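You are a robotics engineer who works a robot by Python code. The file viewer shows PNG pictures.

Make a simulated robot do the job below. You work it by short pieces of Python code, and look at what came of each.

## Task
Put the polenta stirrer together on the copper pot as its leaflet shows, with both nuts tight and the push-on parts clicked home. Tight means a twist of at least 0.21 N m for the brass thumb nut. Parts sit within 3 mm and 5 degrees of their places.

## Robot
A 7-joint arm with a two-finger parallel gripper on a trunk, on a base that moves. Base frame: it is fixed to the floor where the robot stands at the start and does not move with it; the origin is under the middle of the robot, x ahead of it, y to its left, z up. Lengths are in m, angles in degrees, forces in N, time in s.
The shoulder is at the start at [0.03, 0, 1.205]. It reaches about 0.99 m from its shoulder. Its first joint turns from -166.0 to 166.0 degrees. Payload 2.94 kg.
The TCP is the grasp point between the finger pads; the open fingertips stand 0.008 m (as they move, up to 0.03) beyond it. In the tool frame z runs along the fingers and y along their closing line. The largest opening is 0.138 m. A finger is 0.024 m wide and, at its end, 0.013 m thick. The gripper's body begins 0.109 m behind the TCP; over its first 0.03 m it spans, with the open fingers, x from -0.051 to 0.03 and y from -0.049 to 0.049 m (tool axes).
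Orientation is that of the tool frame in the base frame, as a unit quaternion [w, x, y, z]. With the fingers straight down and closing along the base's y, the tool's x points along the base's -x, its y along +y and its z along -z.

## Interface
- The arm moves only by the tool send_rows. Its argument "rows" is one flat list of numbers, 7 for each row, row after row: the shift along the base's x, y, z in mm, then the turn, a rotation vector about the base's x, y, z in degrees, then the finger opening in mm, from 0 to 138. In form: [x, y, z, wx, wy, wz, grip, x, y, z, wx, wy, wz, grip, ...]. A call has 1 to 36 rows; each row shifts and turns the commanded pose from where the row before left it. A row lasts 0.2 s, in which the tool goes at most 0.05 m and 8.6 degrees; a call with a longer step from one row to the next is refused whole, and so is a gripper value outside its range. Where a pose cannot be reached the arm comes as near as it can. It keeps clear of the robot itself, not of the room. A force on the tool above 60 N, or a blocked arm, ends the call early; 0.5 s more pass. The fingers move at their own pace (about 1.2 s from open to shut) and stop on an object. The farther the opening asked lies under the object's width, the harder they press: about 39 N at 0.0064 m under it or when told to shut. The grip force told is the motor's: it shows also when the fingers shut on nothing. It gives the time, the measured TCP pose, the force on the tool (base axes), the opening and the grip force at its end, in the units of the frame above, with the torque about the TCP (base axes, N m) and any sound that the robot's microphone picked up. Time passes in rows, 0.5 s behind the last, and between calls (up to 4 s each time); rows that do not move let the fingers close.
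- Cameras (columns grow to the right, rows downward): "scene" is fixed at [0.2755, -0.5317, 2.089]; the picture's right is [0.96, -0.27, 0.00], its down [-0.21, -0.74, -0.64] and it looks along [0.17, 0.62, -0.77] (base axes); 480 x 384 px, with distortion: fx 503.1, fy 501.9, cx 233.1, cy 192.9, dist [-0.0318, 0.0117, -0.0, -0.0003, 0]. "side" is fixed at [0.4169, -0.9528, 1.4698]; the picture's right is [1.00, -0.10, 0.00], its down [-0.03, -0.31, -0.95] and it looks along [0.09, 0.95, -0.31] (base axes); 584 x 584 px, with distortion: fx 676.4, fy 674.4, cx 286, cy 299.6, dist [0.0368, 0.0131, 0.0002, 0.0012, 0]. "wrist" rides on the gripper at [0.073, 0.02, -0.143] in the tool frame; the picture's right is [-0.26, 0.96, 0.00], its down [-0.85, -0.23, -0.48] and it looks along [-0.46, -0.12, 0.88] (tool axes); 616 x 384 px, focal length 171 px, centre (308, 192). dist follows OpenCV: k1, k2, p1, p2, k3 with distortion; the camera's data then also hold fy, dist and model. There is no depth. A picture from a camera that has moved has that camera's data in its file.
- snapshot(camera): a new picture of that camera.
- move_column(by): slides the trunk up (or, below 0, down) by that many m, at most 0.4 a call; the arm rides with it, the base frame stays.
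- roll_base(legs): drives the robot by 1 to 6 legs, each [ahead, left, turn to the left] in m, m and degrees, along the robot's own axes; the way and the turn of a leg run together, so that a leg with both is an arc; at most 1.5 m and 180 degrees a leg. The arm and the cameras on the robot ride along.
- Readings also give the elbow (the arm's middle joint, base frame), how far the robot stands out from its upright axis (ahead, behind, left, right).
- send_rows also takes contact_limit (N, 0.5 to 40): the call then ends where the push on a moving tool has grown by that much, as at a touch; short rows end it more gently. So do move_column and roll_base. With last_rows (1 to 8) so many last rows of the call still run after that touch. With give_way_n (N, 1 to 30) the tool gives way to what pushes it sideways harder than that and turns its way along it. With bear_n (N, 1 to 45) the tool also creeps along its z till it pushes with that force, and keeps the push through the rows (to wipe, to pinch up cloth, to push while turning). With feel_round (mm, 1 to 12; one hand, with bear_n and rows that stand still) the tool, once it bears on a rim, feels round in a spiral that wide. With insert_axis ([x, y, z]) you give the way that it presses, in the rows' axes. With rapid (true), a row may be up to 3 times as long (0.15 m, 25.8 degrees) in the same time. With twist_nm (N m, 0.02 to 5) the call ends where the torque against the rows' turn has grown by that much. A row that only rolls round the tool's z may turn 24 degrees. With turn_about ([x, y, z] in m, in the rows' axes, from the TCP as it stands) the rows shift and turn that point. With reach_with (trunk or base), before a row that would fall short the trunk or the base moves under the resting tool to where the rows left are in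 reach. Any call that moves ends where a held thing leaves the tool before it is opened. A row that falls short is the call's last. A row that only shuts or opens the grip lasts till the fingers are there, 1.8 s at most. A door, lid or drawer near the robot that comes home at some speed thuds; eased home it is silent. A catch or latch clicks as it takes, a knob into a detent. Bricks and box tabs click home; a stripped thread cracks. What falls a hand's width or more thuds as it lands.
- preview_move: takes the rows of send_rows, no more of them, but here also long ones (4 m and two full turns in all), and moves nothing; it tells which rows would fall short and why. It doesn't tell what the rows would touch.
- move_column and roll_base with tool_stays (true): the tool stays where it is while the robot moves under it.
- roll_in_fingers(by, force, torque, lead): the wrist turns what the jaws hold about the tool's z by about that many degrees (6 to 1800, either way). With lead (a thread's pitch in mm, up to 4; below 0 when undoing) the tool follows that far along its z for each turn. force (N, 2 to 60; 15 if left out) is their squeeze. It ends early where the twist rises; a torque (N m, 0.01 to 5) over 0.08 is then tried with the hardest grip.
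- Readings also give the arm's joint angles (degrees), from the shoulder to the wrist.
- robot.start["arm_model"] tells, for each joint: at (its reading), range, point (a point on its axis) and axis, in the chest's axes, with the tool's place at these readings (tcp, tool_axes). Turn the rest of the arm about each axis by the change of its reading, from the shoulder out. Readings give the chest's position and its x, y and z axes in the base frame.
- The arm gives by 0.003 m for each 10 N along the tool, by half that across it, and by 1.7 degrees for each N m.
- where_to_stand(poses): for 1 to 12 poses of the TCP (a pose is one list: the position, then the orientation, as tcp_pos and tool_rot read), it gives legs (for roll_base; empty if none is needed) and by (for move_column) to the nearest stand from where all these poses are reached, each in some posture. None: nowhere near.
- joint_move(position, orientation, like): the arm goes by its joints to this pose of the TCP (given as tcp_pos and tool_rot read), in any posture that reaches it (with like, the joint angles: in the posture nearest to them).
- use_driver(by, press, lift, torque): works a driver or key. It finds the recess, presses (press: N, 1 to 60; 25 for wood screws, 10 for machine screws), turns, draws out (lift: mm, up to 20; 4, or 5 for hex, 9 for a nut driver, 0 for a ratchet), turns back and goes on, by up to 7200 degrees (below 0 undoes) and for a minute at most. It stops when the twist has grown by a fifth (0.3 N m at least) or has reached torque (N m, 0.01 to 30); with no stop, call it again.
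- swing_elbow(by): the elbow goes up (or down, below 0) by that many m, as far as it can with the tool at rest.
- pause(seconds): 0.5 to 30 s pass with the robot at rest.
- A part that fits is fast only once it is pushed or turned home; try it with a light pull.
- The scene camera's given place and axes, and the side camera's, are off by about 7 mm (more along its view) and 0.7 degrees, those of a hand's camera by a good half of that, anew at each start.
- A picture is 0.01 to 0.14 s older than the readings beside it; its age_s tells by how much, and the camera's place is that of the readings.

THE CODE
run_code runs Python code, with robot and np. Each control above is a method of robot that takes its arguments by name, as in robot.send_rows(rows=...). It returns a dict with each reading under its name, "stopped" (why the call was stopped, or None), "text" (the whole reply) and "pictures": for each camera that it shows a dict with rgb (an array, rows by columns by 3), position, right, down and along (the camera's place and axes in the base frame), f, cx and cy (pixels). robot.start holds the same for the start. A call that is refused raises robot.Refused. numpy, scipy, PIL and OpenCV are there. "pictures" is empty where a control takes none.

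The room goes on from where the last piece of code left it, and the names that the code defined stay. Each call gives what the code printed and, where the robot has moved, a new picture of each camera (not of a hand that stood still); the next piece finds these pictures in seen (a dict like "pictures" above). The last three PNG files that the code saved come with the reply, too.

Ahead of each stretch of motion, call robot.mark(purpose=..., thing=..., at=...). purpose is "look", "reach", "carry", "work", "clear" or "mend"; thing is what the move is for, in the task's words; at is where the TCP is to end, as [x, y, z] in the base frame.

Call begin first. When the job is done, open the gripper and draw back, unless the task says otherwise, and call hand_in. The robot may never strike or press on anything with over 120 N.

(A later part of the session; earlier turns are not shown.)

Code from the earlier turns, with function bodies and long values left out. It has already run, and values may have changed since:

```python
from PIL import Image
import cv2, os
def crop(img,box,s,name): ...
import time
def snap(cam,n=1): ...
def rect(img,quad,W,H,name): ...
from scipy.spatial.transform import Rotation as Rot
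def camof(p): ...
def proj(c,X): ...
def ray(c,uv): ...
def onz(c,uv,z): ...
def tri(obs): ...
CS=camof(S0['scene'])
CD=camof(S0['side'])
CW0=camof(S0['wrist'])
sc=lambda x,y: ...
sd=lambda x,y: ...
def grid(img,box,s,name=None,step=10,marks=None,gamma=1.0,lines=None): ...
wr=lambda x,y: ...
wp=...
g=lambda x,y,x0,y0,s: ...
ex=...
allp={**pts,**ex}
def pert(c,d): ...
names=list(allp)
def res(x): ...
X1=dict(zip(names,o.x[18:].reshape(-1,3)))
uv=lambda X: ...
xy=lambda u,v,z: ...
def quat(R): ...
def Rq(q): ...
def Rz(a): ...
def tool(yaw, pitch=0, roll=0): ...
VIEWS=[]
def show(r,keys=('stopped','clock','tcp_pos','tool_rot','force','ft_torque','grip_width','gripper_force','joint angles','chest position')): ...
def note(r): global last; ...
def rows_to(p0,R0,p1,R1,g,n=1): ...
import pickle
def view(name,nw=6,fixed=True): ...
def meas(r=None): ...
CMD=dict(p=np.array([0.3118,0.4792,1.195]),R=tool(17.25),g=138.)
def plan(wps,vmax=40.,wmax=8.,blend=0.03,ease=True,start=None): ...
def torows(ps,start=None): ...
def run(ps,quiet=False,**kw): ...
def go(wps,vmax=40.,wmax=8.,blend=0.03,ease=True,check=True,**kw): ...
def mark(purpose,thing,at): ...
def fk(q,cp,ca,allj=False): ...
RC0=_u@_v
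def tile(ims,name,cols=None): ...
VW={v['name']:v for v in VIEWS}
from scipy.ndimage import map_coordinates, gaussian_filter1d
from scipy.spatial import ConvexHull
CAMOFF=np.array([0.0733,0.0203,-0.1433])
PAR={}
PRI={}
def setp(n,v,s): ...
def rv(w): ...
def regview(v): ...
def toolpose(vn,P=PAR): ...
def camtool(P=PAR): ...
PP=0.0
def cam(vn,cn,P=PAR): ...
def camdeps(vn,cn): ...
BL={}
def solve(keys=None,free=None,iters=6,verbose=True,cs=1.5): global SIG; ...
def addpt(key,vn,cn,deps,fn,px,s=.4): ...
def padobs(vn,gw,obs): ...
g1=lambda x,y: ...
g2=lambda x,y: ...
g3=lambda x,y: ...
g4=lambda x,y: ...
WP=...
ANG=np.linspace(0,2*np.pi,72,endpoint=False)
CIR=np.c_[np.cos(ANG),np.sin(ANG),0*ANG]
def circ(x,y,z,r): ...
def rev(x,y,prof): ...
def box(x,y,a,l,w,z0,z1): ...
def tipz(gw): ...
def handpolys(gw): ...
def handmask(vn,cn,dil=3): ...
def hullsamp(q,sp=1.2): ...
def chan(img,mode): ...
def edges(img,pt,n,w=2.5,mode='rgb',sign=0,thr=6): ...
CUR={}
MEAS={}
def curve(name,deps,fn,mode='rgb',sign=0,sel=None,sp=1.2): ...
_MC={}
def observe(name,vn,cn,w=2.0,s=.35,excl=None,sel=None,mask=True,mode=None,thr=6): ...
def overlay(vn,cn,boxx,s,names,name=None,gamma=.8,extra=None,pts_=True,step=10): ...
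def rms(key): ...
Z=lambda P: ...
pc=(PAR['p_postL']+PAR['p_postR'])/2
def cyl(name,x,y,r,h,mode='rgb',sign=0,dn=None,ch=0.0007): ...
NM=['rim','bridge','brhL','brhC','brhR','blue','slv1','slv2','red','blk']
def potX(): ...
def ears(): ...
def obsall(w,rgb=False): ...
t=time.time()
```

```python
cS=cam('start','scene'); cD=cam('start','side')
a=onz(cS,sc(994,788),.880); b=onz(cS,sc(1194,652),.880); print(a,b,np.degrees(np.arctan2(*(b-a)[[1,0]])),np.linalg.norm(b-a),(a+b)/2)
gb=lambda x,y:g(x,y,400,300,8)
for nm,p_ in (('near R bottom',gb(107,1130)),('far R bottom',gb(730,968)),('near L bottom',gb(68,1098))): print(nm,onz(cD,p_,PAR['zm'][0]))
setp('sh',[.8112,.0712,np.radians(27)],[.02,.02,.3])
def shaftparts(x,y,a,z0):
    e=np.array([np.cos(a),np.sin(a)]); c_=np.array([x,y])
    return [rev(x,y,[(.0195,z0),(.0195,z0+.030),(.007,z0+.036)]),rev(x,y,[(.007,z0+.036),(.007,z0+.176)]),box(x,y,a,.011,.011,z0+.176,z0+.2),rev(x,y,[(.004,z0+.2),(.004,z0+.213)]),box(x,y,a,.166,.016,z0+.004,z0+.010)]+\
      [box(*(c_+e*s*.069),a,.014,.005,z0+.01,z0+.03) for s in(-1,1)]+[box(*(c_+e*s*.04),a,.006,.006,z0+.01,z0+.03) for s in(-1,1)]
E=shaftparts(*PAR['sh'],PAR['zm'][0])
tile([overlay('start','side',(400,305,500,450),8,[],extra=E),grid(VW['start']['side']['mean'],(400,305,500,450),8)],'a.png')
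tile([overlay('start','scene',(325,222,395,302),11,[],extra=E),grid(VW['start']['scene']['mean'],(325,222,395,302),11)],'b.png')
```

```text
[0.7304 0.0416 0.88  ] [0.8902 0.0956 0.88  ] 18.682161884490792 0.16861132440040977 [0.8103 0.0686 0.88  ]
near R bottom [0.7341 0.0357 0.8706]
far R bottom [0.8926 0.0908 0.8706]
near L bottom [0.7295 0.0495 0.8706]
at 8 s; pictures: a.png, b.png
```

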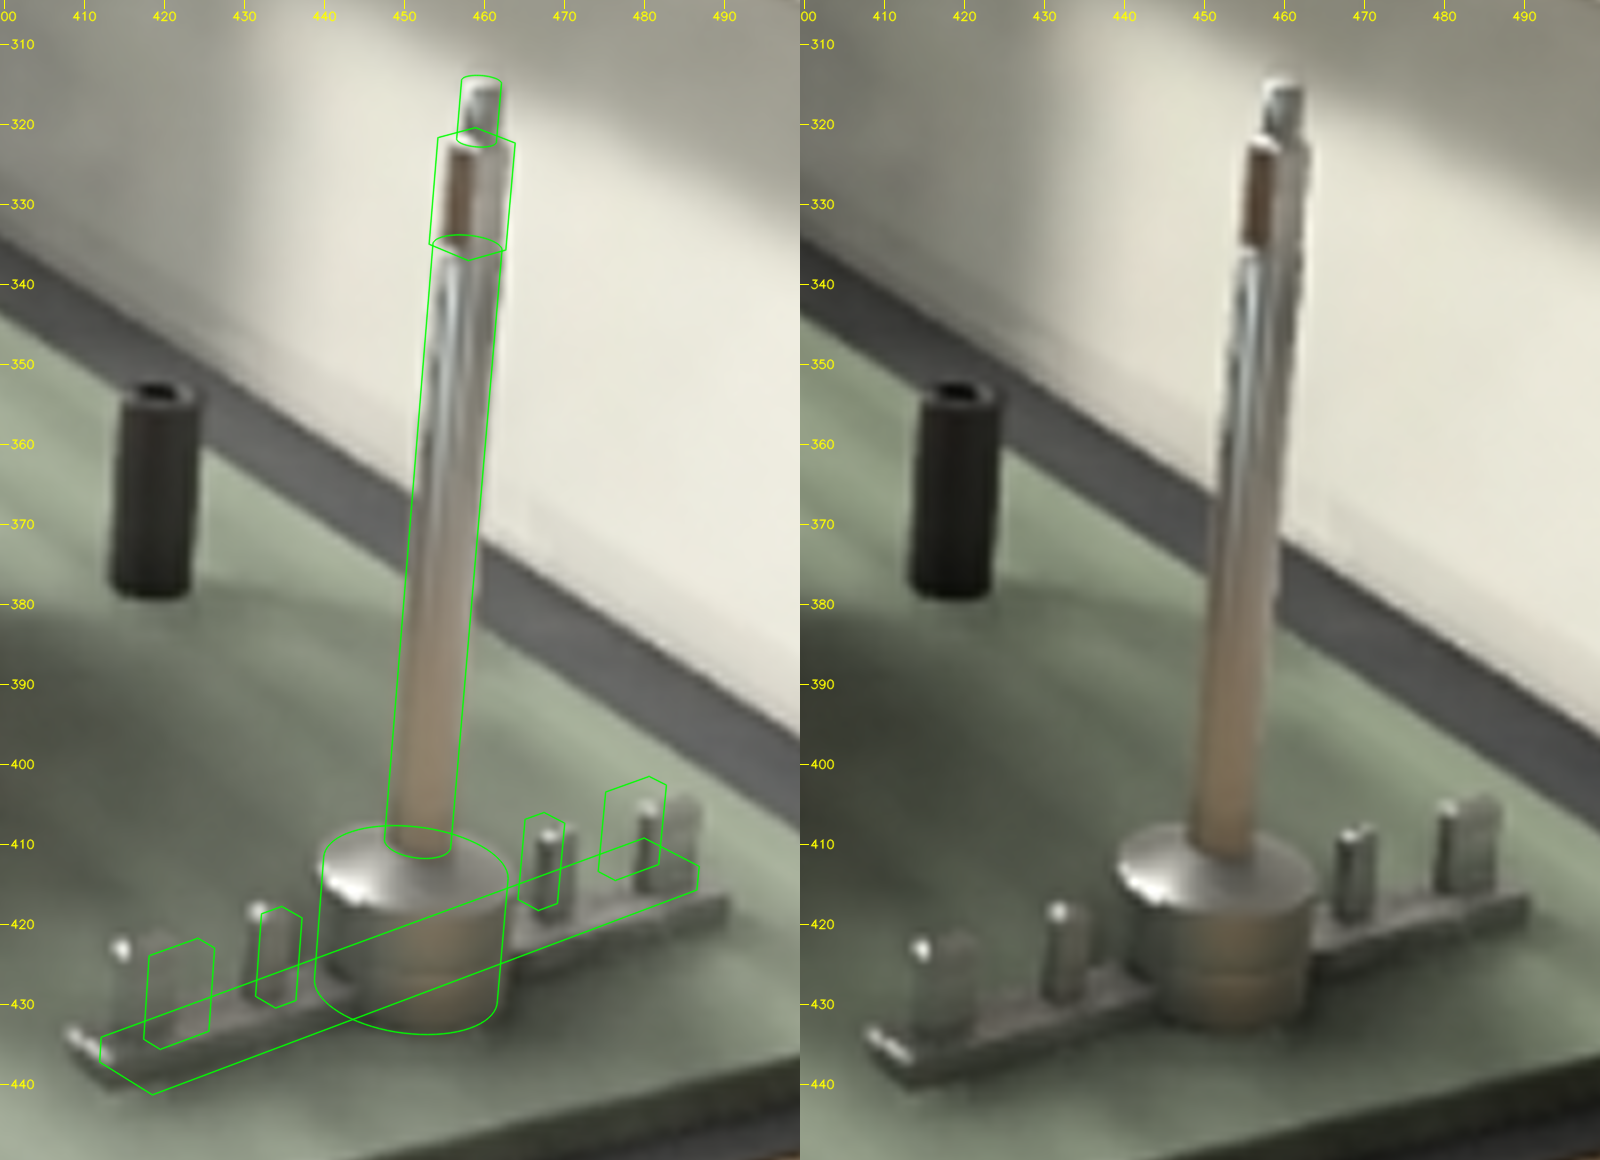

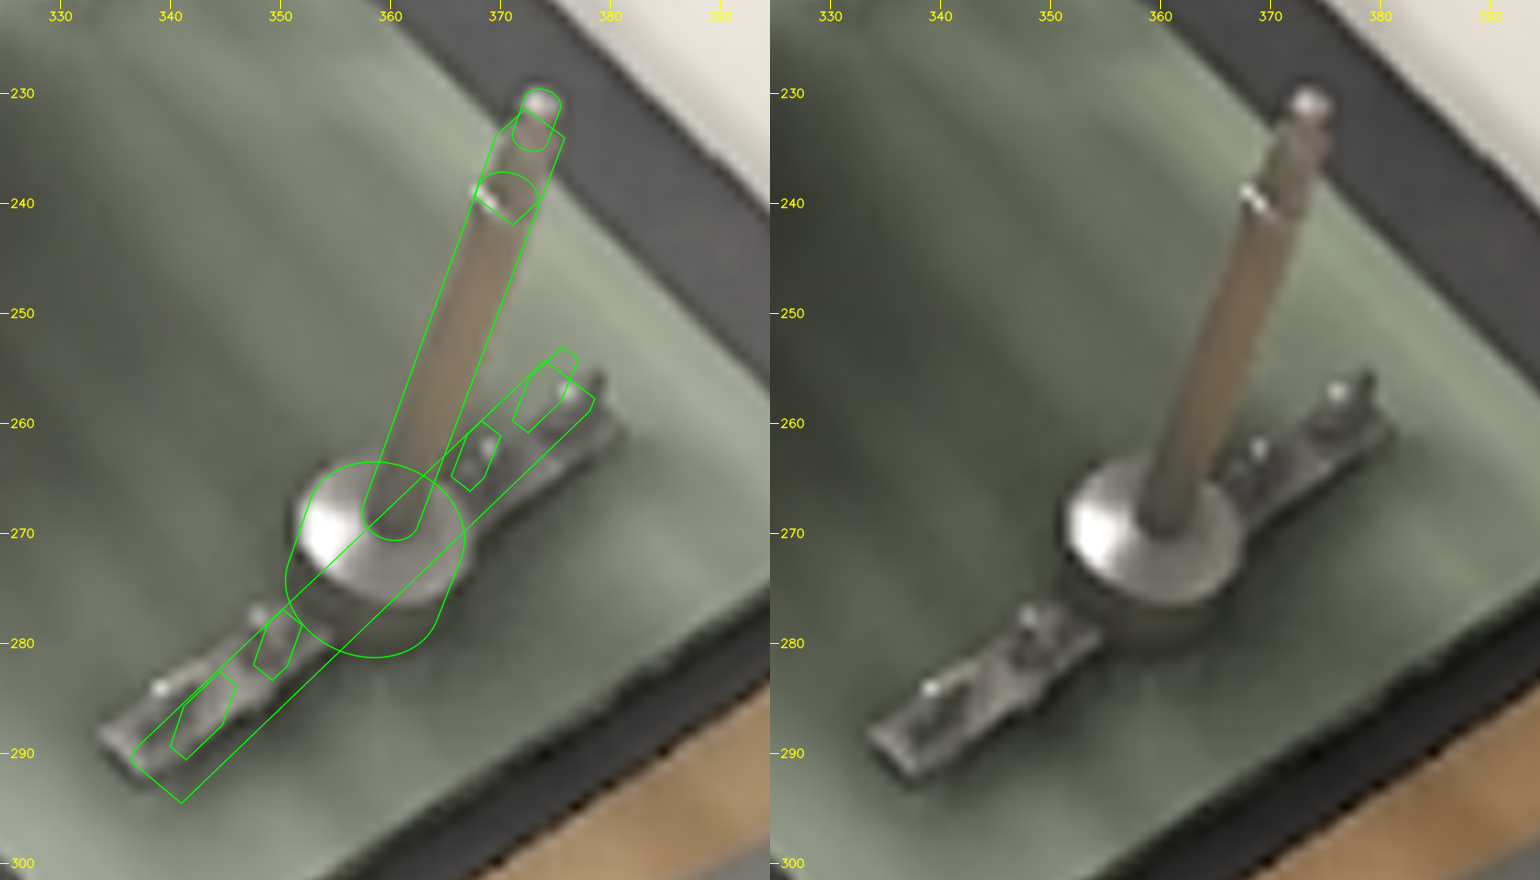

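```python
def view(name,nw=6,fixed=True):
    v=dict(name=name,r={k:x for k,x in last.items() if k!='pictures'},cmd=dict(CMD))
    v['wrist']=snap('wrist',nw)
    if fixed:
        v['side']=snap('side',1); v['scene']=snap('scene',1)
    for c in ('wrist','side','scene'):
        if c in v: v[c].pop('raw',None)
    VIEWS.append(v); regview(v)
    pickle.dump(v,open('view_%s.pkl'%name,'wb'))
    print('view',name,'cam-derived tcp',v['p0'],'minus cmd mm',np.round((v['p0']-CMD['p'])*1e3,1),'deg',np.round(np.degrees(Rot.from_matrix(v['R0']@CMD['R'].T).as_rotvec()),2))
    return v
r=go([(np.array([.76,.115,1.135]),tool(18.7),50),(np.array([.8115,.0705,1.128]),tool(18.7),40)])
v=view('sh_pre')
PAR['sh'][:]=[.8118,.0706,np.radians(18.7)]
E=shaftparts(*PAR['sh'],PAR['zm'][0])
tile([overlay('sh_pre','wrist',(265,110,365,270),7,[],extra=E),grid(v['wrist']['mean'],(265,110,365,270),7)],'a.png')
```

```text
stopped: None | clock: 10.1 | tcp_pos: [0.8123, 0.07, 1.127] | tool_rot: [-0.001, -0.162, 0.987, 0.0] | force: [-0.6, -0.1, -0.1] | ft_torque: [0.02, -0.03, 0.0] | grip_width: 0.0398 | gripper_force: 0.4 | joint angles: [20.6, 46.0, 3.7, 54.7, -2.7, 79.5, -18.9] | chest position: [0.1505, 0.0772, 1.2048]
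   >> joints allow a turn about the tool's z of: [210.0, -170.0]
   uvz [ 0.7961 -0.1761  1.127 ] meas-cmd mm [ 0.8 -0.5 -1. ] deg [-0.02  0.11 -0.06]
view sh_pre cam-derived tcp [0.8122 0.0699 1.1291] minus cmd mm [ 0.7 -0.6  1.1] deg [ 0.02  0.15 -0.02]
at 10 s; pictures: scene, wrist, side, a.png
```

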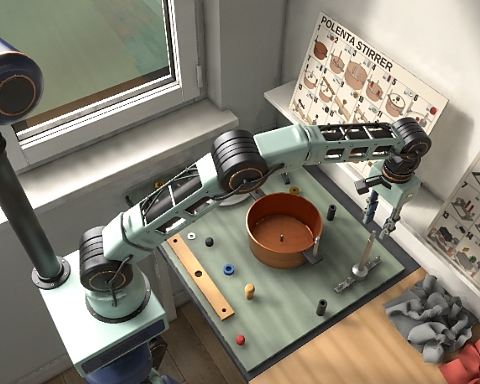

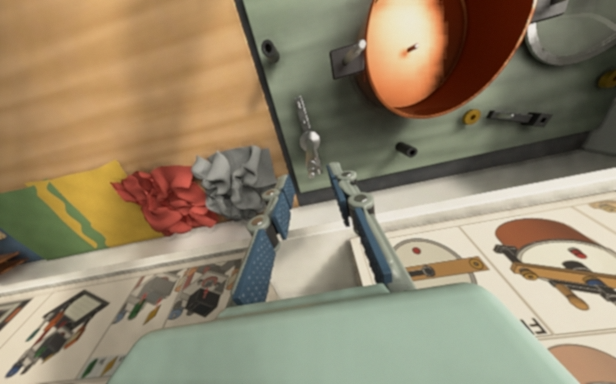

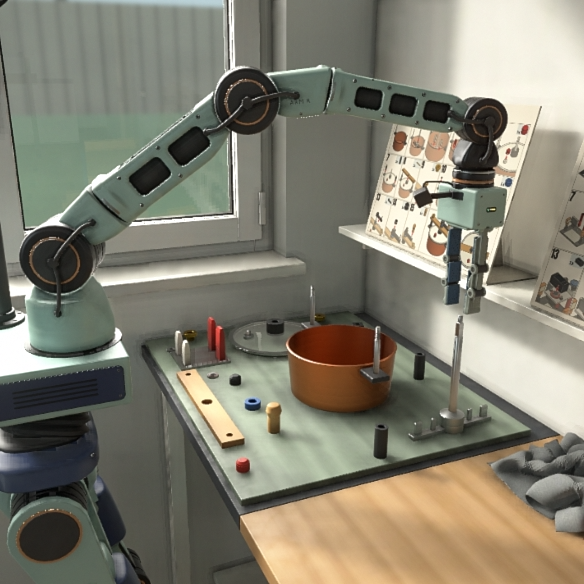

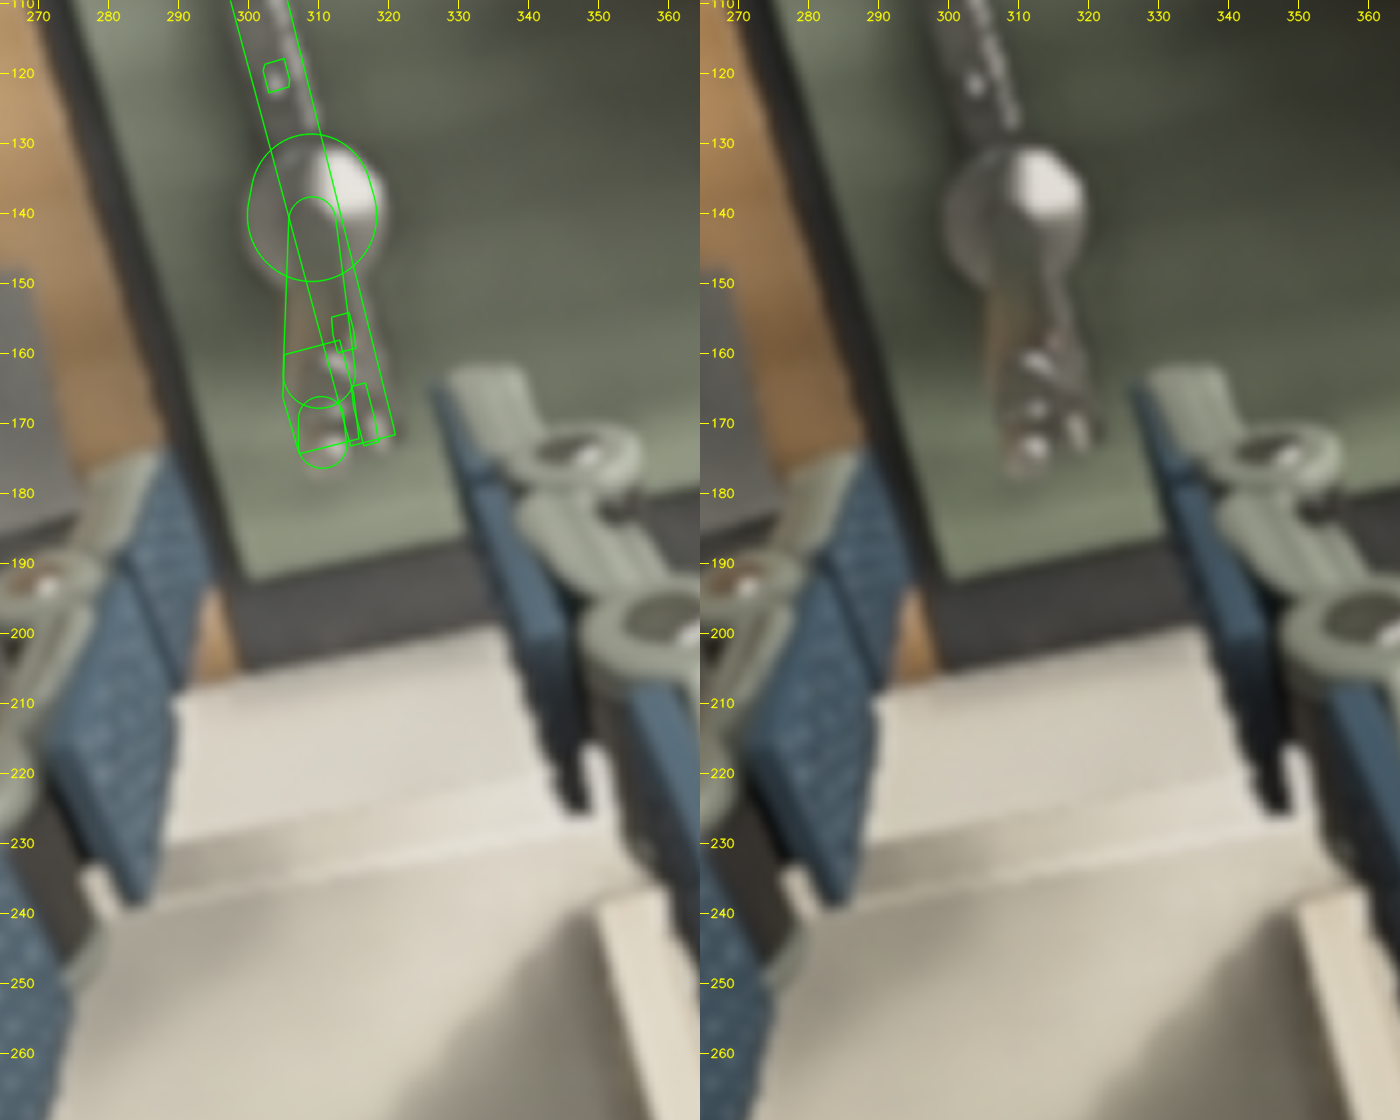

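```python
grid(v['wrist']['mean'],(380,190,616,384),5,'a.png',0)
grid(v['wrist']['mean'],(320,0,616,170),5,'b.png',10,gamma=.8)
tile([grid(v['side']['mean'],(435,265,495,345),10,step=5),grid(v['scene']['mean'],(350,190,410,270),10,step=5)],'c.png')
```

```text
at 10 s; pictures: a.png, b.png, c.png
```

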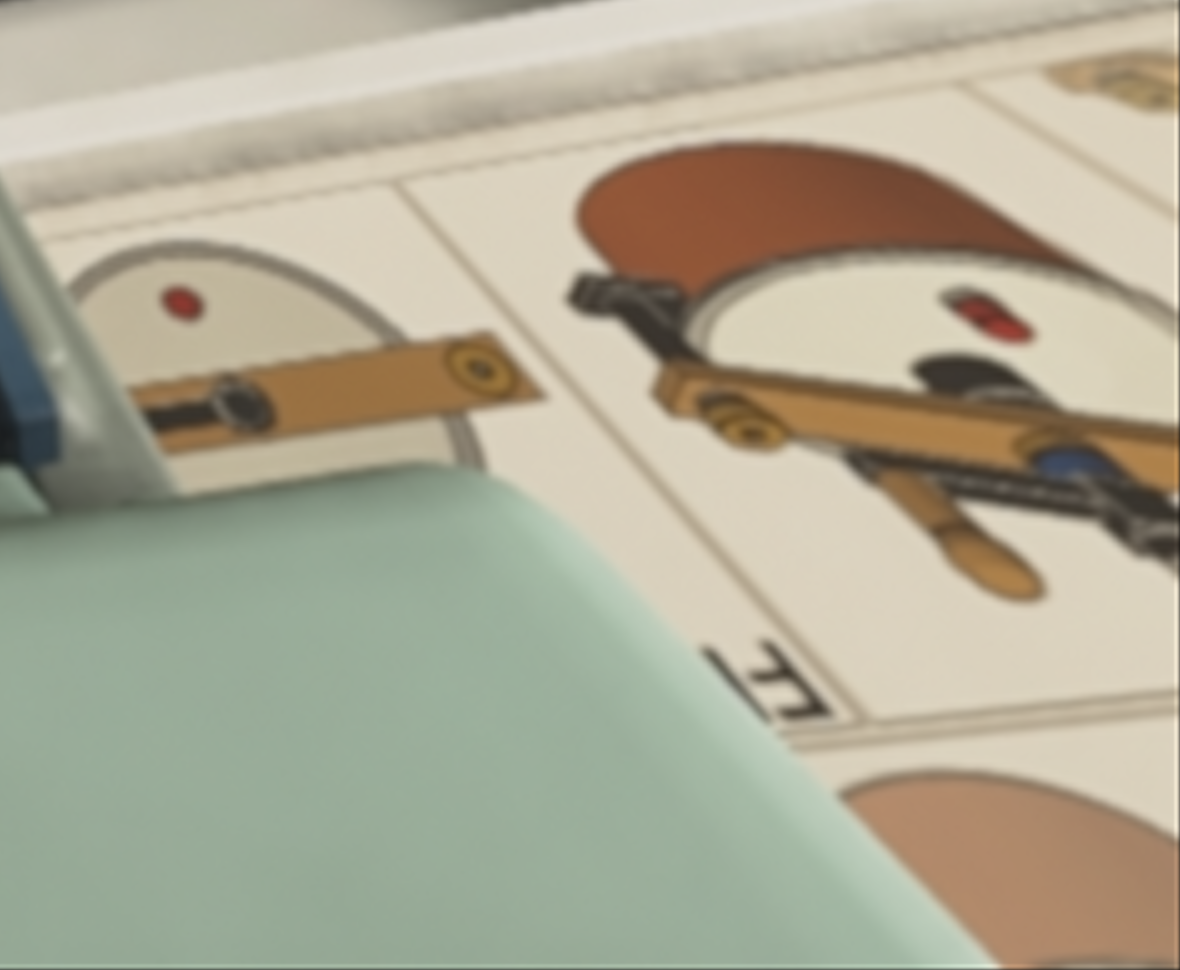

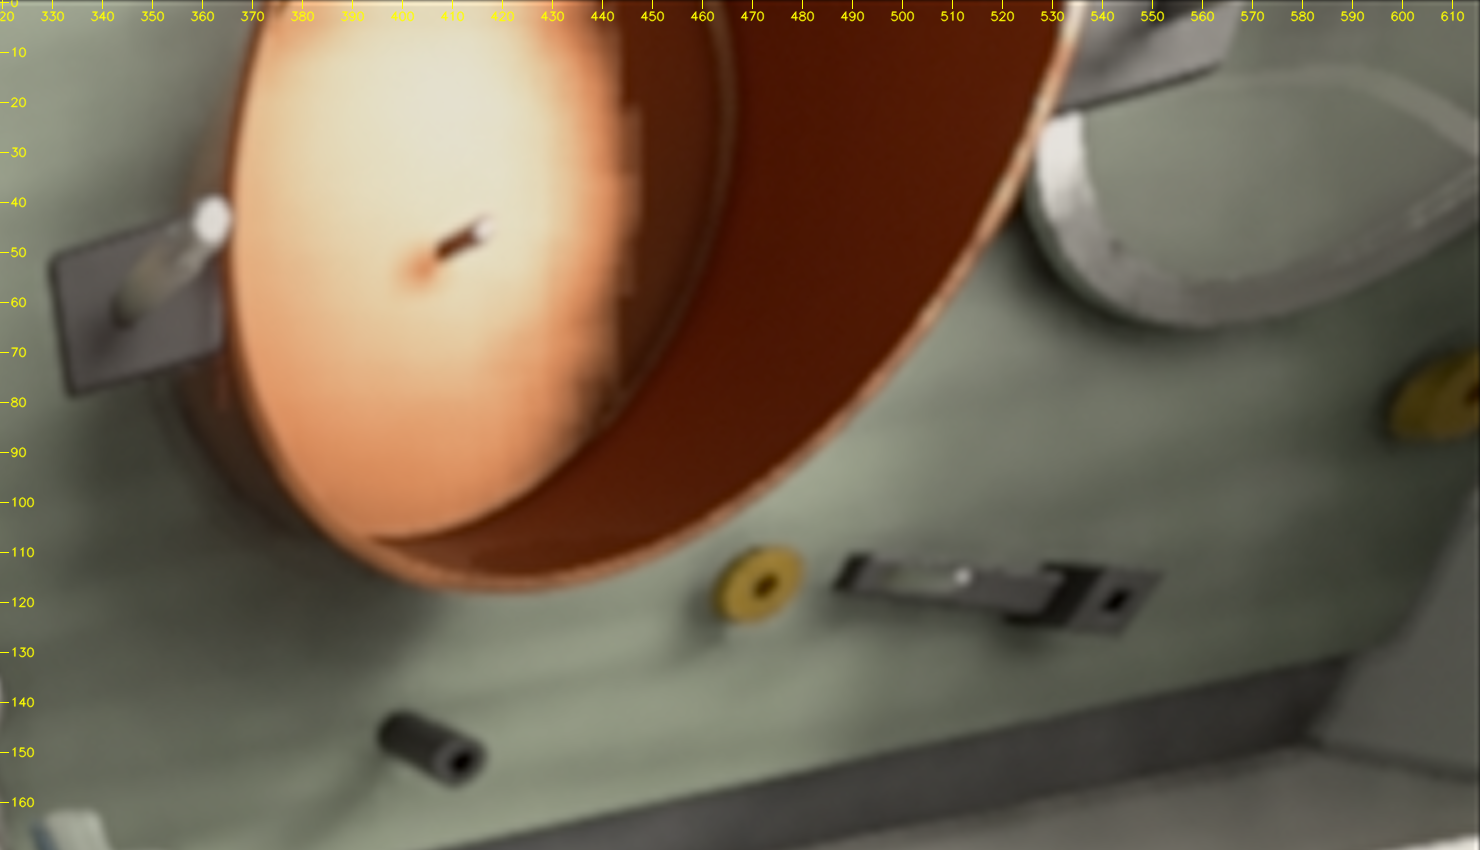

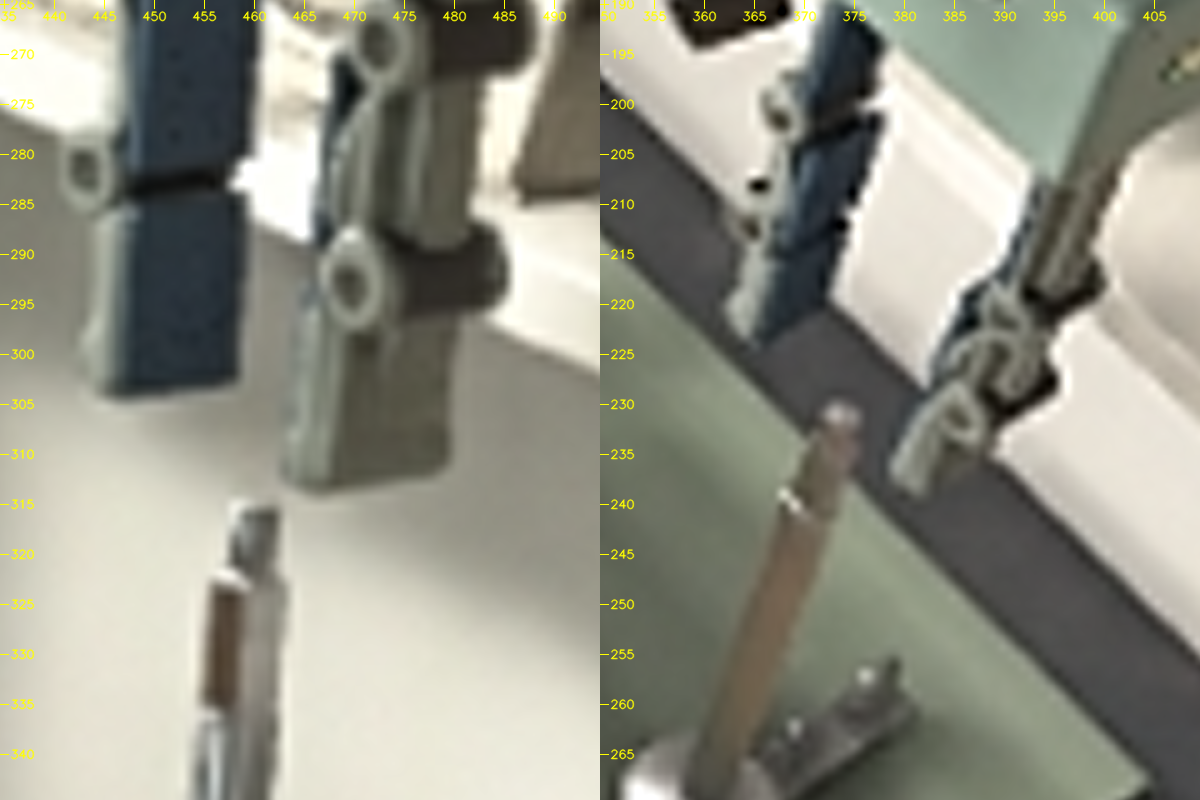

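```python
_edges=edges
def edges(img,pt,n,w=2.5,mode='rgb',sign=0,thr=6):
    if img.shape[1]==616 and GAM!=1: img=140*(np.maximum(img,0)/140)**GAM/GAM
    return _edges(img,pt,n,w,mode,sign,thr)
GAM=1.8
padobs('sh_pre',.0398,{('wrist',1,-1):(289.6,173.2),('wrist',1,1):(325.4,163.7),('side',1,1):(447.2,304.2),('side',-1,1):(458.6,303.0),('scene',1,1):(365.2,224.2),('scene',-1,1):(372.2,219.9)})
g5=lambda x,y:g(x,y,320,0,5)
addpt(('pt','postR','sh_pre'),'sh_pre','wrist',['p_postR'],lambda P:P['p_postR'],g5(212,220),.4)
addpt(('pt','slv1','sh_pre'),'sh_pre','wrist',['p_slv1'],lambda P:P['p_slv1'],g5(461,762),.4)
addpt(('pt','crank','sh_pre'),'sh_pre','wrist',['p_crank'],lambda P:P['p_crank'],g5(1116,600),.4)
addpt(('pt','matBR','sh_pre'),'sh_pre','wrist',['p_matBR'],lambda P:P['p_matBR'],(299.9,192.8),.6)
setp('pinh',[.004,.026],.02)
pinT=lambda P:np.r_[P['pot'],Z(P)+P['pinh'][1]]; pinB=lambda P:np.r_[P['pot'],Z(P)+P['pinh'][0]]
addpt(('pin','sh_pre'),'sh_pre','wrist',['pot','pinh','zm'],pinT,g5(484,231),.4)
addpt(('pinB','sh_pre'),'sh_pre','wrist',['pot','pinh','zm'],pinB,g5(441,251),.8)
addpt(('pin','way2'),'way2','wrist',['pot','pinh','zm'],pinT,g3(828,416),.4)
addpt(('pin','scene'),'start','scene',['pot','pinh','zm'],pinT,sc(751,543),.4)
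addpt(('pinB','scene'),'start','scene',['pot','pinh','zm'],pinB,sc(749,566),.6)
# posts belong to the pot
setp('pota',[np.radians(107.2)],.1); setp('posth',[.181],.01)
def post(s,P=PAR,dz=0): return np.r_[P['pot']+s*P['brd'][3]*np.array([np.cos(P['pota'][0]),np.sin(P['pota'][0])]),Z(P)+P['posth'][0]+dz]
BL['posttie']=(['pot','pota','posth','brd','zm','p_postL','p_postR'],lambda P:np.r_[post(1,P)-P['p_postL'],post(-1,P)-P['p_postR']]/.0003)
setp('shd',[.0205,.031,.0068,.166,.016],.005)
curve('hubtop',['sh','shd','zm'],lambda P:circ(*P['sh'][:2],Z(P)+P['shd'][1],P['shd'][0]),'rgb')
curve('rod',['sh','shd','zm'],lambda P:rev(*P['sh'][:2],[(P['shd'][2],Z(P)+.045),(P['shd'][2],Z(P)+.17)]),'rgb',sp=1.5)
curve('arm',['sh','shd','zm'],lambda P:box(*P['sh'],P['shd'][3],P['shd'][4],Z(P)+.002,Z(P)+.009),'rgb')
def sides(X0,X1_):
    def f(pt,n,c):
        d=proj(c,X1_)[0]-proj(c,X0)[0]; d/=np.linalg.norm(d); return np.abs(n@d)<.2
    return f
for k in [k for k in BL if k[:2]==('pt','shafttop')]: BL.pop(k)
def obsall(w):
    for vn in ('start','stand','way1','way2','sh_pre'):
        for k in NM:
            if k=='slv1' and vn not in('way2','sh_pre'): continue
            ex_=ears() if k=='rim' else ([potX()] if k=='slv1' else None)
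            observe(k,vn,'wrist',w,excl=ex_,mode='rgb' if k=='bridge' else None,s=.5 if k=='rim' else .35)
    for cn in('side','scene'):
        for k in NM: observe(k,'start',cn,w,s=.5 if k=='rim' else .3,excl=ears() if k=='rim' else None,mode='rgb' if k=='bridge' else None)
        S_=np.r_[PAR['sh'][:2],0]; observe('rod','start',cn,w,s=.3,sel=sides(S_+[0,0,.9],S_+[0,0,1.]))
    observe('hubtop','start','scene',w); observe('hubtop','sh_pre','wrist',w,excl=[CUR['rod']['fn'](PAR)],thr=3)
obsall(2); solve(); obsall(1.5); solve(); obsall(1.25); solve()
for k in PAR:
    if not k.startswith('p_'): print(k,PAR[k],SIG.get(k))
for k in MEAS: 
    if k[1] in('rim','blk','slv2','brhC','rod','hubtop','bridge'): print(k[1:],rms(k),end='; ')
for k,b in BL.items():
    if k[0]!='cv' and np.abs(b[1](PAR)).max()>1.8: print(k,b[1](PAR))
print('tool',toolpose('sh_pre')[0])
overlay('sh_pre','wrist',(250,0,560,200),5,NM+['rod','hubtop','arm'],'a.png');overlay('way2','wrist',(130,0,470,300),4.2,NM+['rod'],'b.png');
```

```text
solve: n 175 res 2876 mean cost 0.184 iters 6
solve: n 175 res 2859 mean cost 0.166 iters 6
solve: n 175 res 2848 mean cost 0.151 iters 6
he [-0.0037 -0.0013  0.0016 -0.0001 -0.0031  0.0034] [0.0008 0.0008 0.0008 0.0003 0.0002 0.0007]
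scene [ 0.0029 -0.0004 -0.0018  0.0054  0.0035  0.0071] [0.0015 0.0012 0.0009 0.0019 0.0018 0.0017]
side [ 0.0076 -0.007  -0.0028 -0.0019 -0.0045  0.0003] [0.0007 0.0009 0.0006 0.0012 0.001  0.0011]
wf [0.0004] [0.0013]
v_start [-0.0009 -0.0002  0.0002 -0.0001 -0.0003  0.0002] [0.0006 0.0006 0.0005 0.0003 0.0003 0.0003]
v_stand [ 0.0002 -0.0009  0.0008  0.0002  0.0002  0.0001] [0.0005 0.0005 0.0005 0.0003 0.0003 0.0003]
v_way1 [ 0.0006  0.0004 -0.001   0.0001 -0.0001 -0.0006] [0.0005 0.0006 0.0004 0.0002 0.0002 0.0002]
v_way2 [ 0.      0.      0.0008 -0.      0.0001  0.    ] [0.0005 0.0005 0.0005 0.0002 0.0002 0.0002]
padw [0.012] [0.0001]
padg [0.0002] [0.0002]
tip138 [0.008] [0.0005]
tip100 [0.0216] [0.0007]
tip69 [0.0284] [0.0007]
zm [0.8701] [0.0007]
pot [0.6443 0.2363] [0.0003 0.0003]
potd [0.1052 0.1008 0.0965] [0.0002 0.0004 0.0004]
br [0.384  0.1917 1.8711] [0.0003 0.0003 0.0011]
brd [0.3032 0.038  0.0129 0.1322 0.0099 0.0052] [0.0004 0.0003 0.0002 0.0002 0.0001 0.0001]
blue [0.468  0.1838] [0.0003 0.0003]
blued [0.0144 0.0153] [0.0001 0.0002]
slv1 [0.8157 0.279 ] [0.0004 0.0004]
slvd [0.0106 0.0532] [0.     0.0002]
slv2 [ 0.6673 -0.006 ] [0.0004 0.0004]
red [ 0.4413 -0.0235] [0.0004 0.0004]
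redd [0.0106 0.0177] [0.0001 0.0002]
blk [0.4392 0.2898] [0.0003 0.0003]
blkd [0.0118 0.0181] [0.0001 0.0003]
sh [0.8124 0.0705 0.4712] [0.0004 0.0004 0.3   ]
v_sh_pre [-0.0001  0.001  -0.0007 -0.0001  0.      0.0002] [0.0006 0.0006 0.0006 0.0003 0.0003 0.0003]
tip40 [0.0314] [0.0007]
pinh [0.0071 0.0317] [0.0021 0.0015]
pota [1.8759] [0.003]
posth [0.1804] [0.0005]
shd [0.0213 0.0293 0.0067 0.166  0.016 ] [0.0001 0.0007 0.0001 0.005  0.005 ]
('rim', 'start', 'wrist') (70, 0.25, -0.05); ('bridge', 'start', 'wrist') (85, 0.17, 0.17); ('brhC', 'start', 'wrist') (15, 0.19, 0.04); ('slv2', 'start', 'wrist') (33, 0.09, 0.06); ('blk', 'start', 'wrist') (22, 0.27, -0.02); ('rim', 'stand', 'wrist') (19, 0.21, -0.15); ('bridge', 'stand', 'wrist') (113, 0.12, -0.04); ('brhC', 'stand', 'wrist') (19, 0.12, 0.08); ('slv2', 'stand', 'wrist') (41, 0.09, 0.08); ('blk', 'stand', 'wrist') (24, 0.12, 0.01); ('rim', 'way1', 'wrist') (51, 0.35, -0.03); ('bridge', 'way1', 'wrist') (174, 0.25, -0.21); ('brhC', 'way1', 'wrist') (29, 0.11, -0.06); ('slv2', 'way1', 'wrist') (57, 0.08, 0.01); ('blk', 'way1', 'wrist') (34, 0.07, 0.01); ('rim', 'way2', 'wrist') (124, 0.5, -0.4); ('bridge', 'way2', 'wrist') (25, 0.18, -0.17); ('slv2', 'way2', 'wrist') (49, 0.11, -0.09); ('blk', 'way2', 'wrist') (51, 0.17, -0.03); ('rim', 'sh_pre', 'wrist') (81, 0.53, 0.42); ('slv2', 'sh_pre', 'wrist') (46, 0.13, -0.12); ('rim', 'start', 'side') (132, 0.34, 0.24); ('bridge', 'start', 'side') (105, 0.12, -0.05); ('brhC', 'start', 'side') (21, 0.06, -0.02); ('slv2', 'start', 'side') (69, 0.12, 0.07); ('blk', 'start', 'side') (31, 0.18, -0.11); ('rod', 'start', 'side') (86, 0.17, 0.03); ('rim', 'start', 'scene') (93, 0.33, -0.28); ('bridge', 'start', 'scene') (99, 0.29, 0.29); ('brhC', 'start', 'scene') (17, 0.24, -0.03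); ('slv2', 'start', 'scene') (36, 0.12, -0.06); ('blk', 'start', 'scene') (23, 0.2, -0.14); ('rod', 'start', 'scene') (38, 0.11, -0.02); ('hubtop', 'start', 'scene') (34, 0.09, 0.05); ('hubtop', 'sh_pre', 'wrist') (43, 0.12, -0.01); ('pad', 'way1', 'side', 1, 1) [ 2.6473 -0.2269]
('pt', 'postL', 'stand') [-2.4181  1.9588]
('pt', 'postL', 'way2') [-0.0331 -2.2506]
('pt', 'crank', 'start') [1.4503 4.451 ]
('pt', 'crank', 'way1') [1.4214 3.1993]
('pad', 'sh_pre', 'scene', 1, 1) [2.112 0.704]
('pad', 'sh_pre', 'scene', -1, 1) [2.0895 0.4087]
('pin', 'sh_pre') [-4.0967 -1.0378]
('pin', 'way2') [-2.6782  1.973 ]
posttie [-0.0068 -7.5899  0.3646 -0.0239 -9.389  -0.3625]
tool [0.8119 0.0698 1.1292]
at 10 s; pictures: a.png, b.png
```

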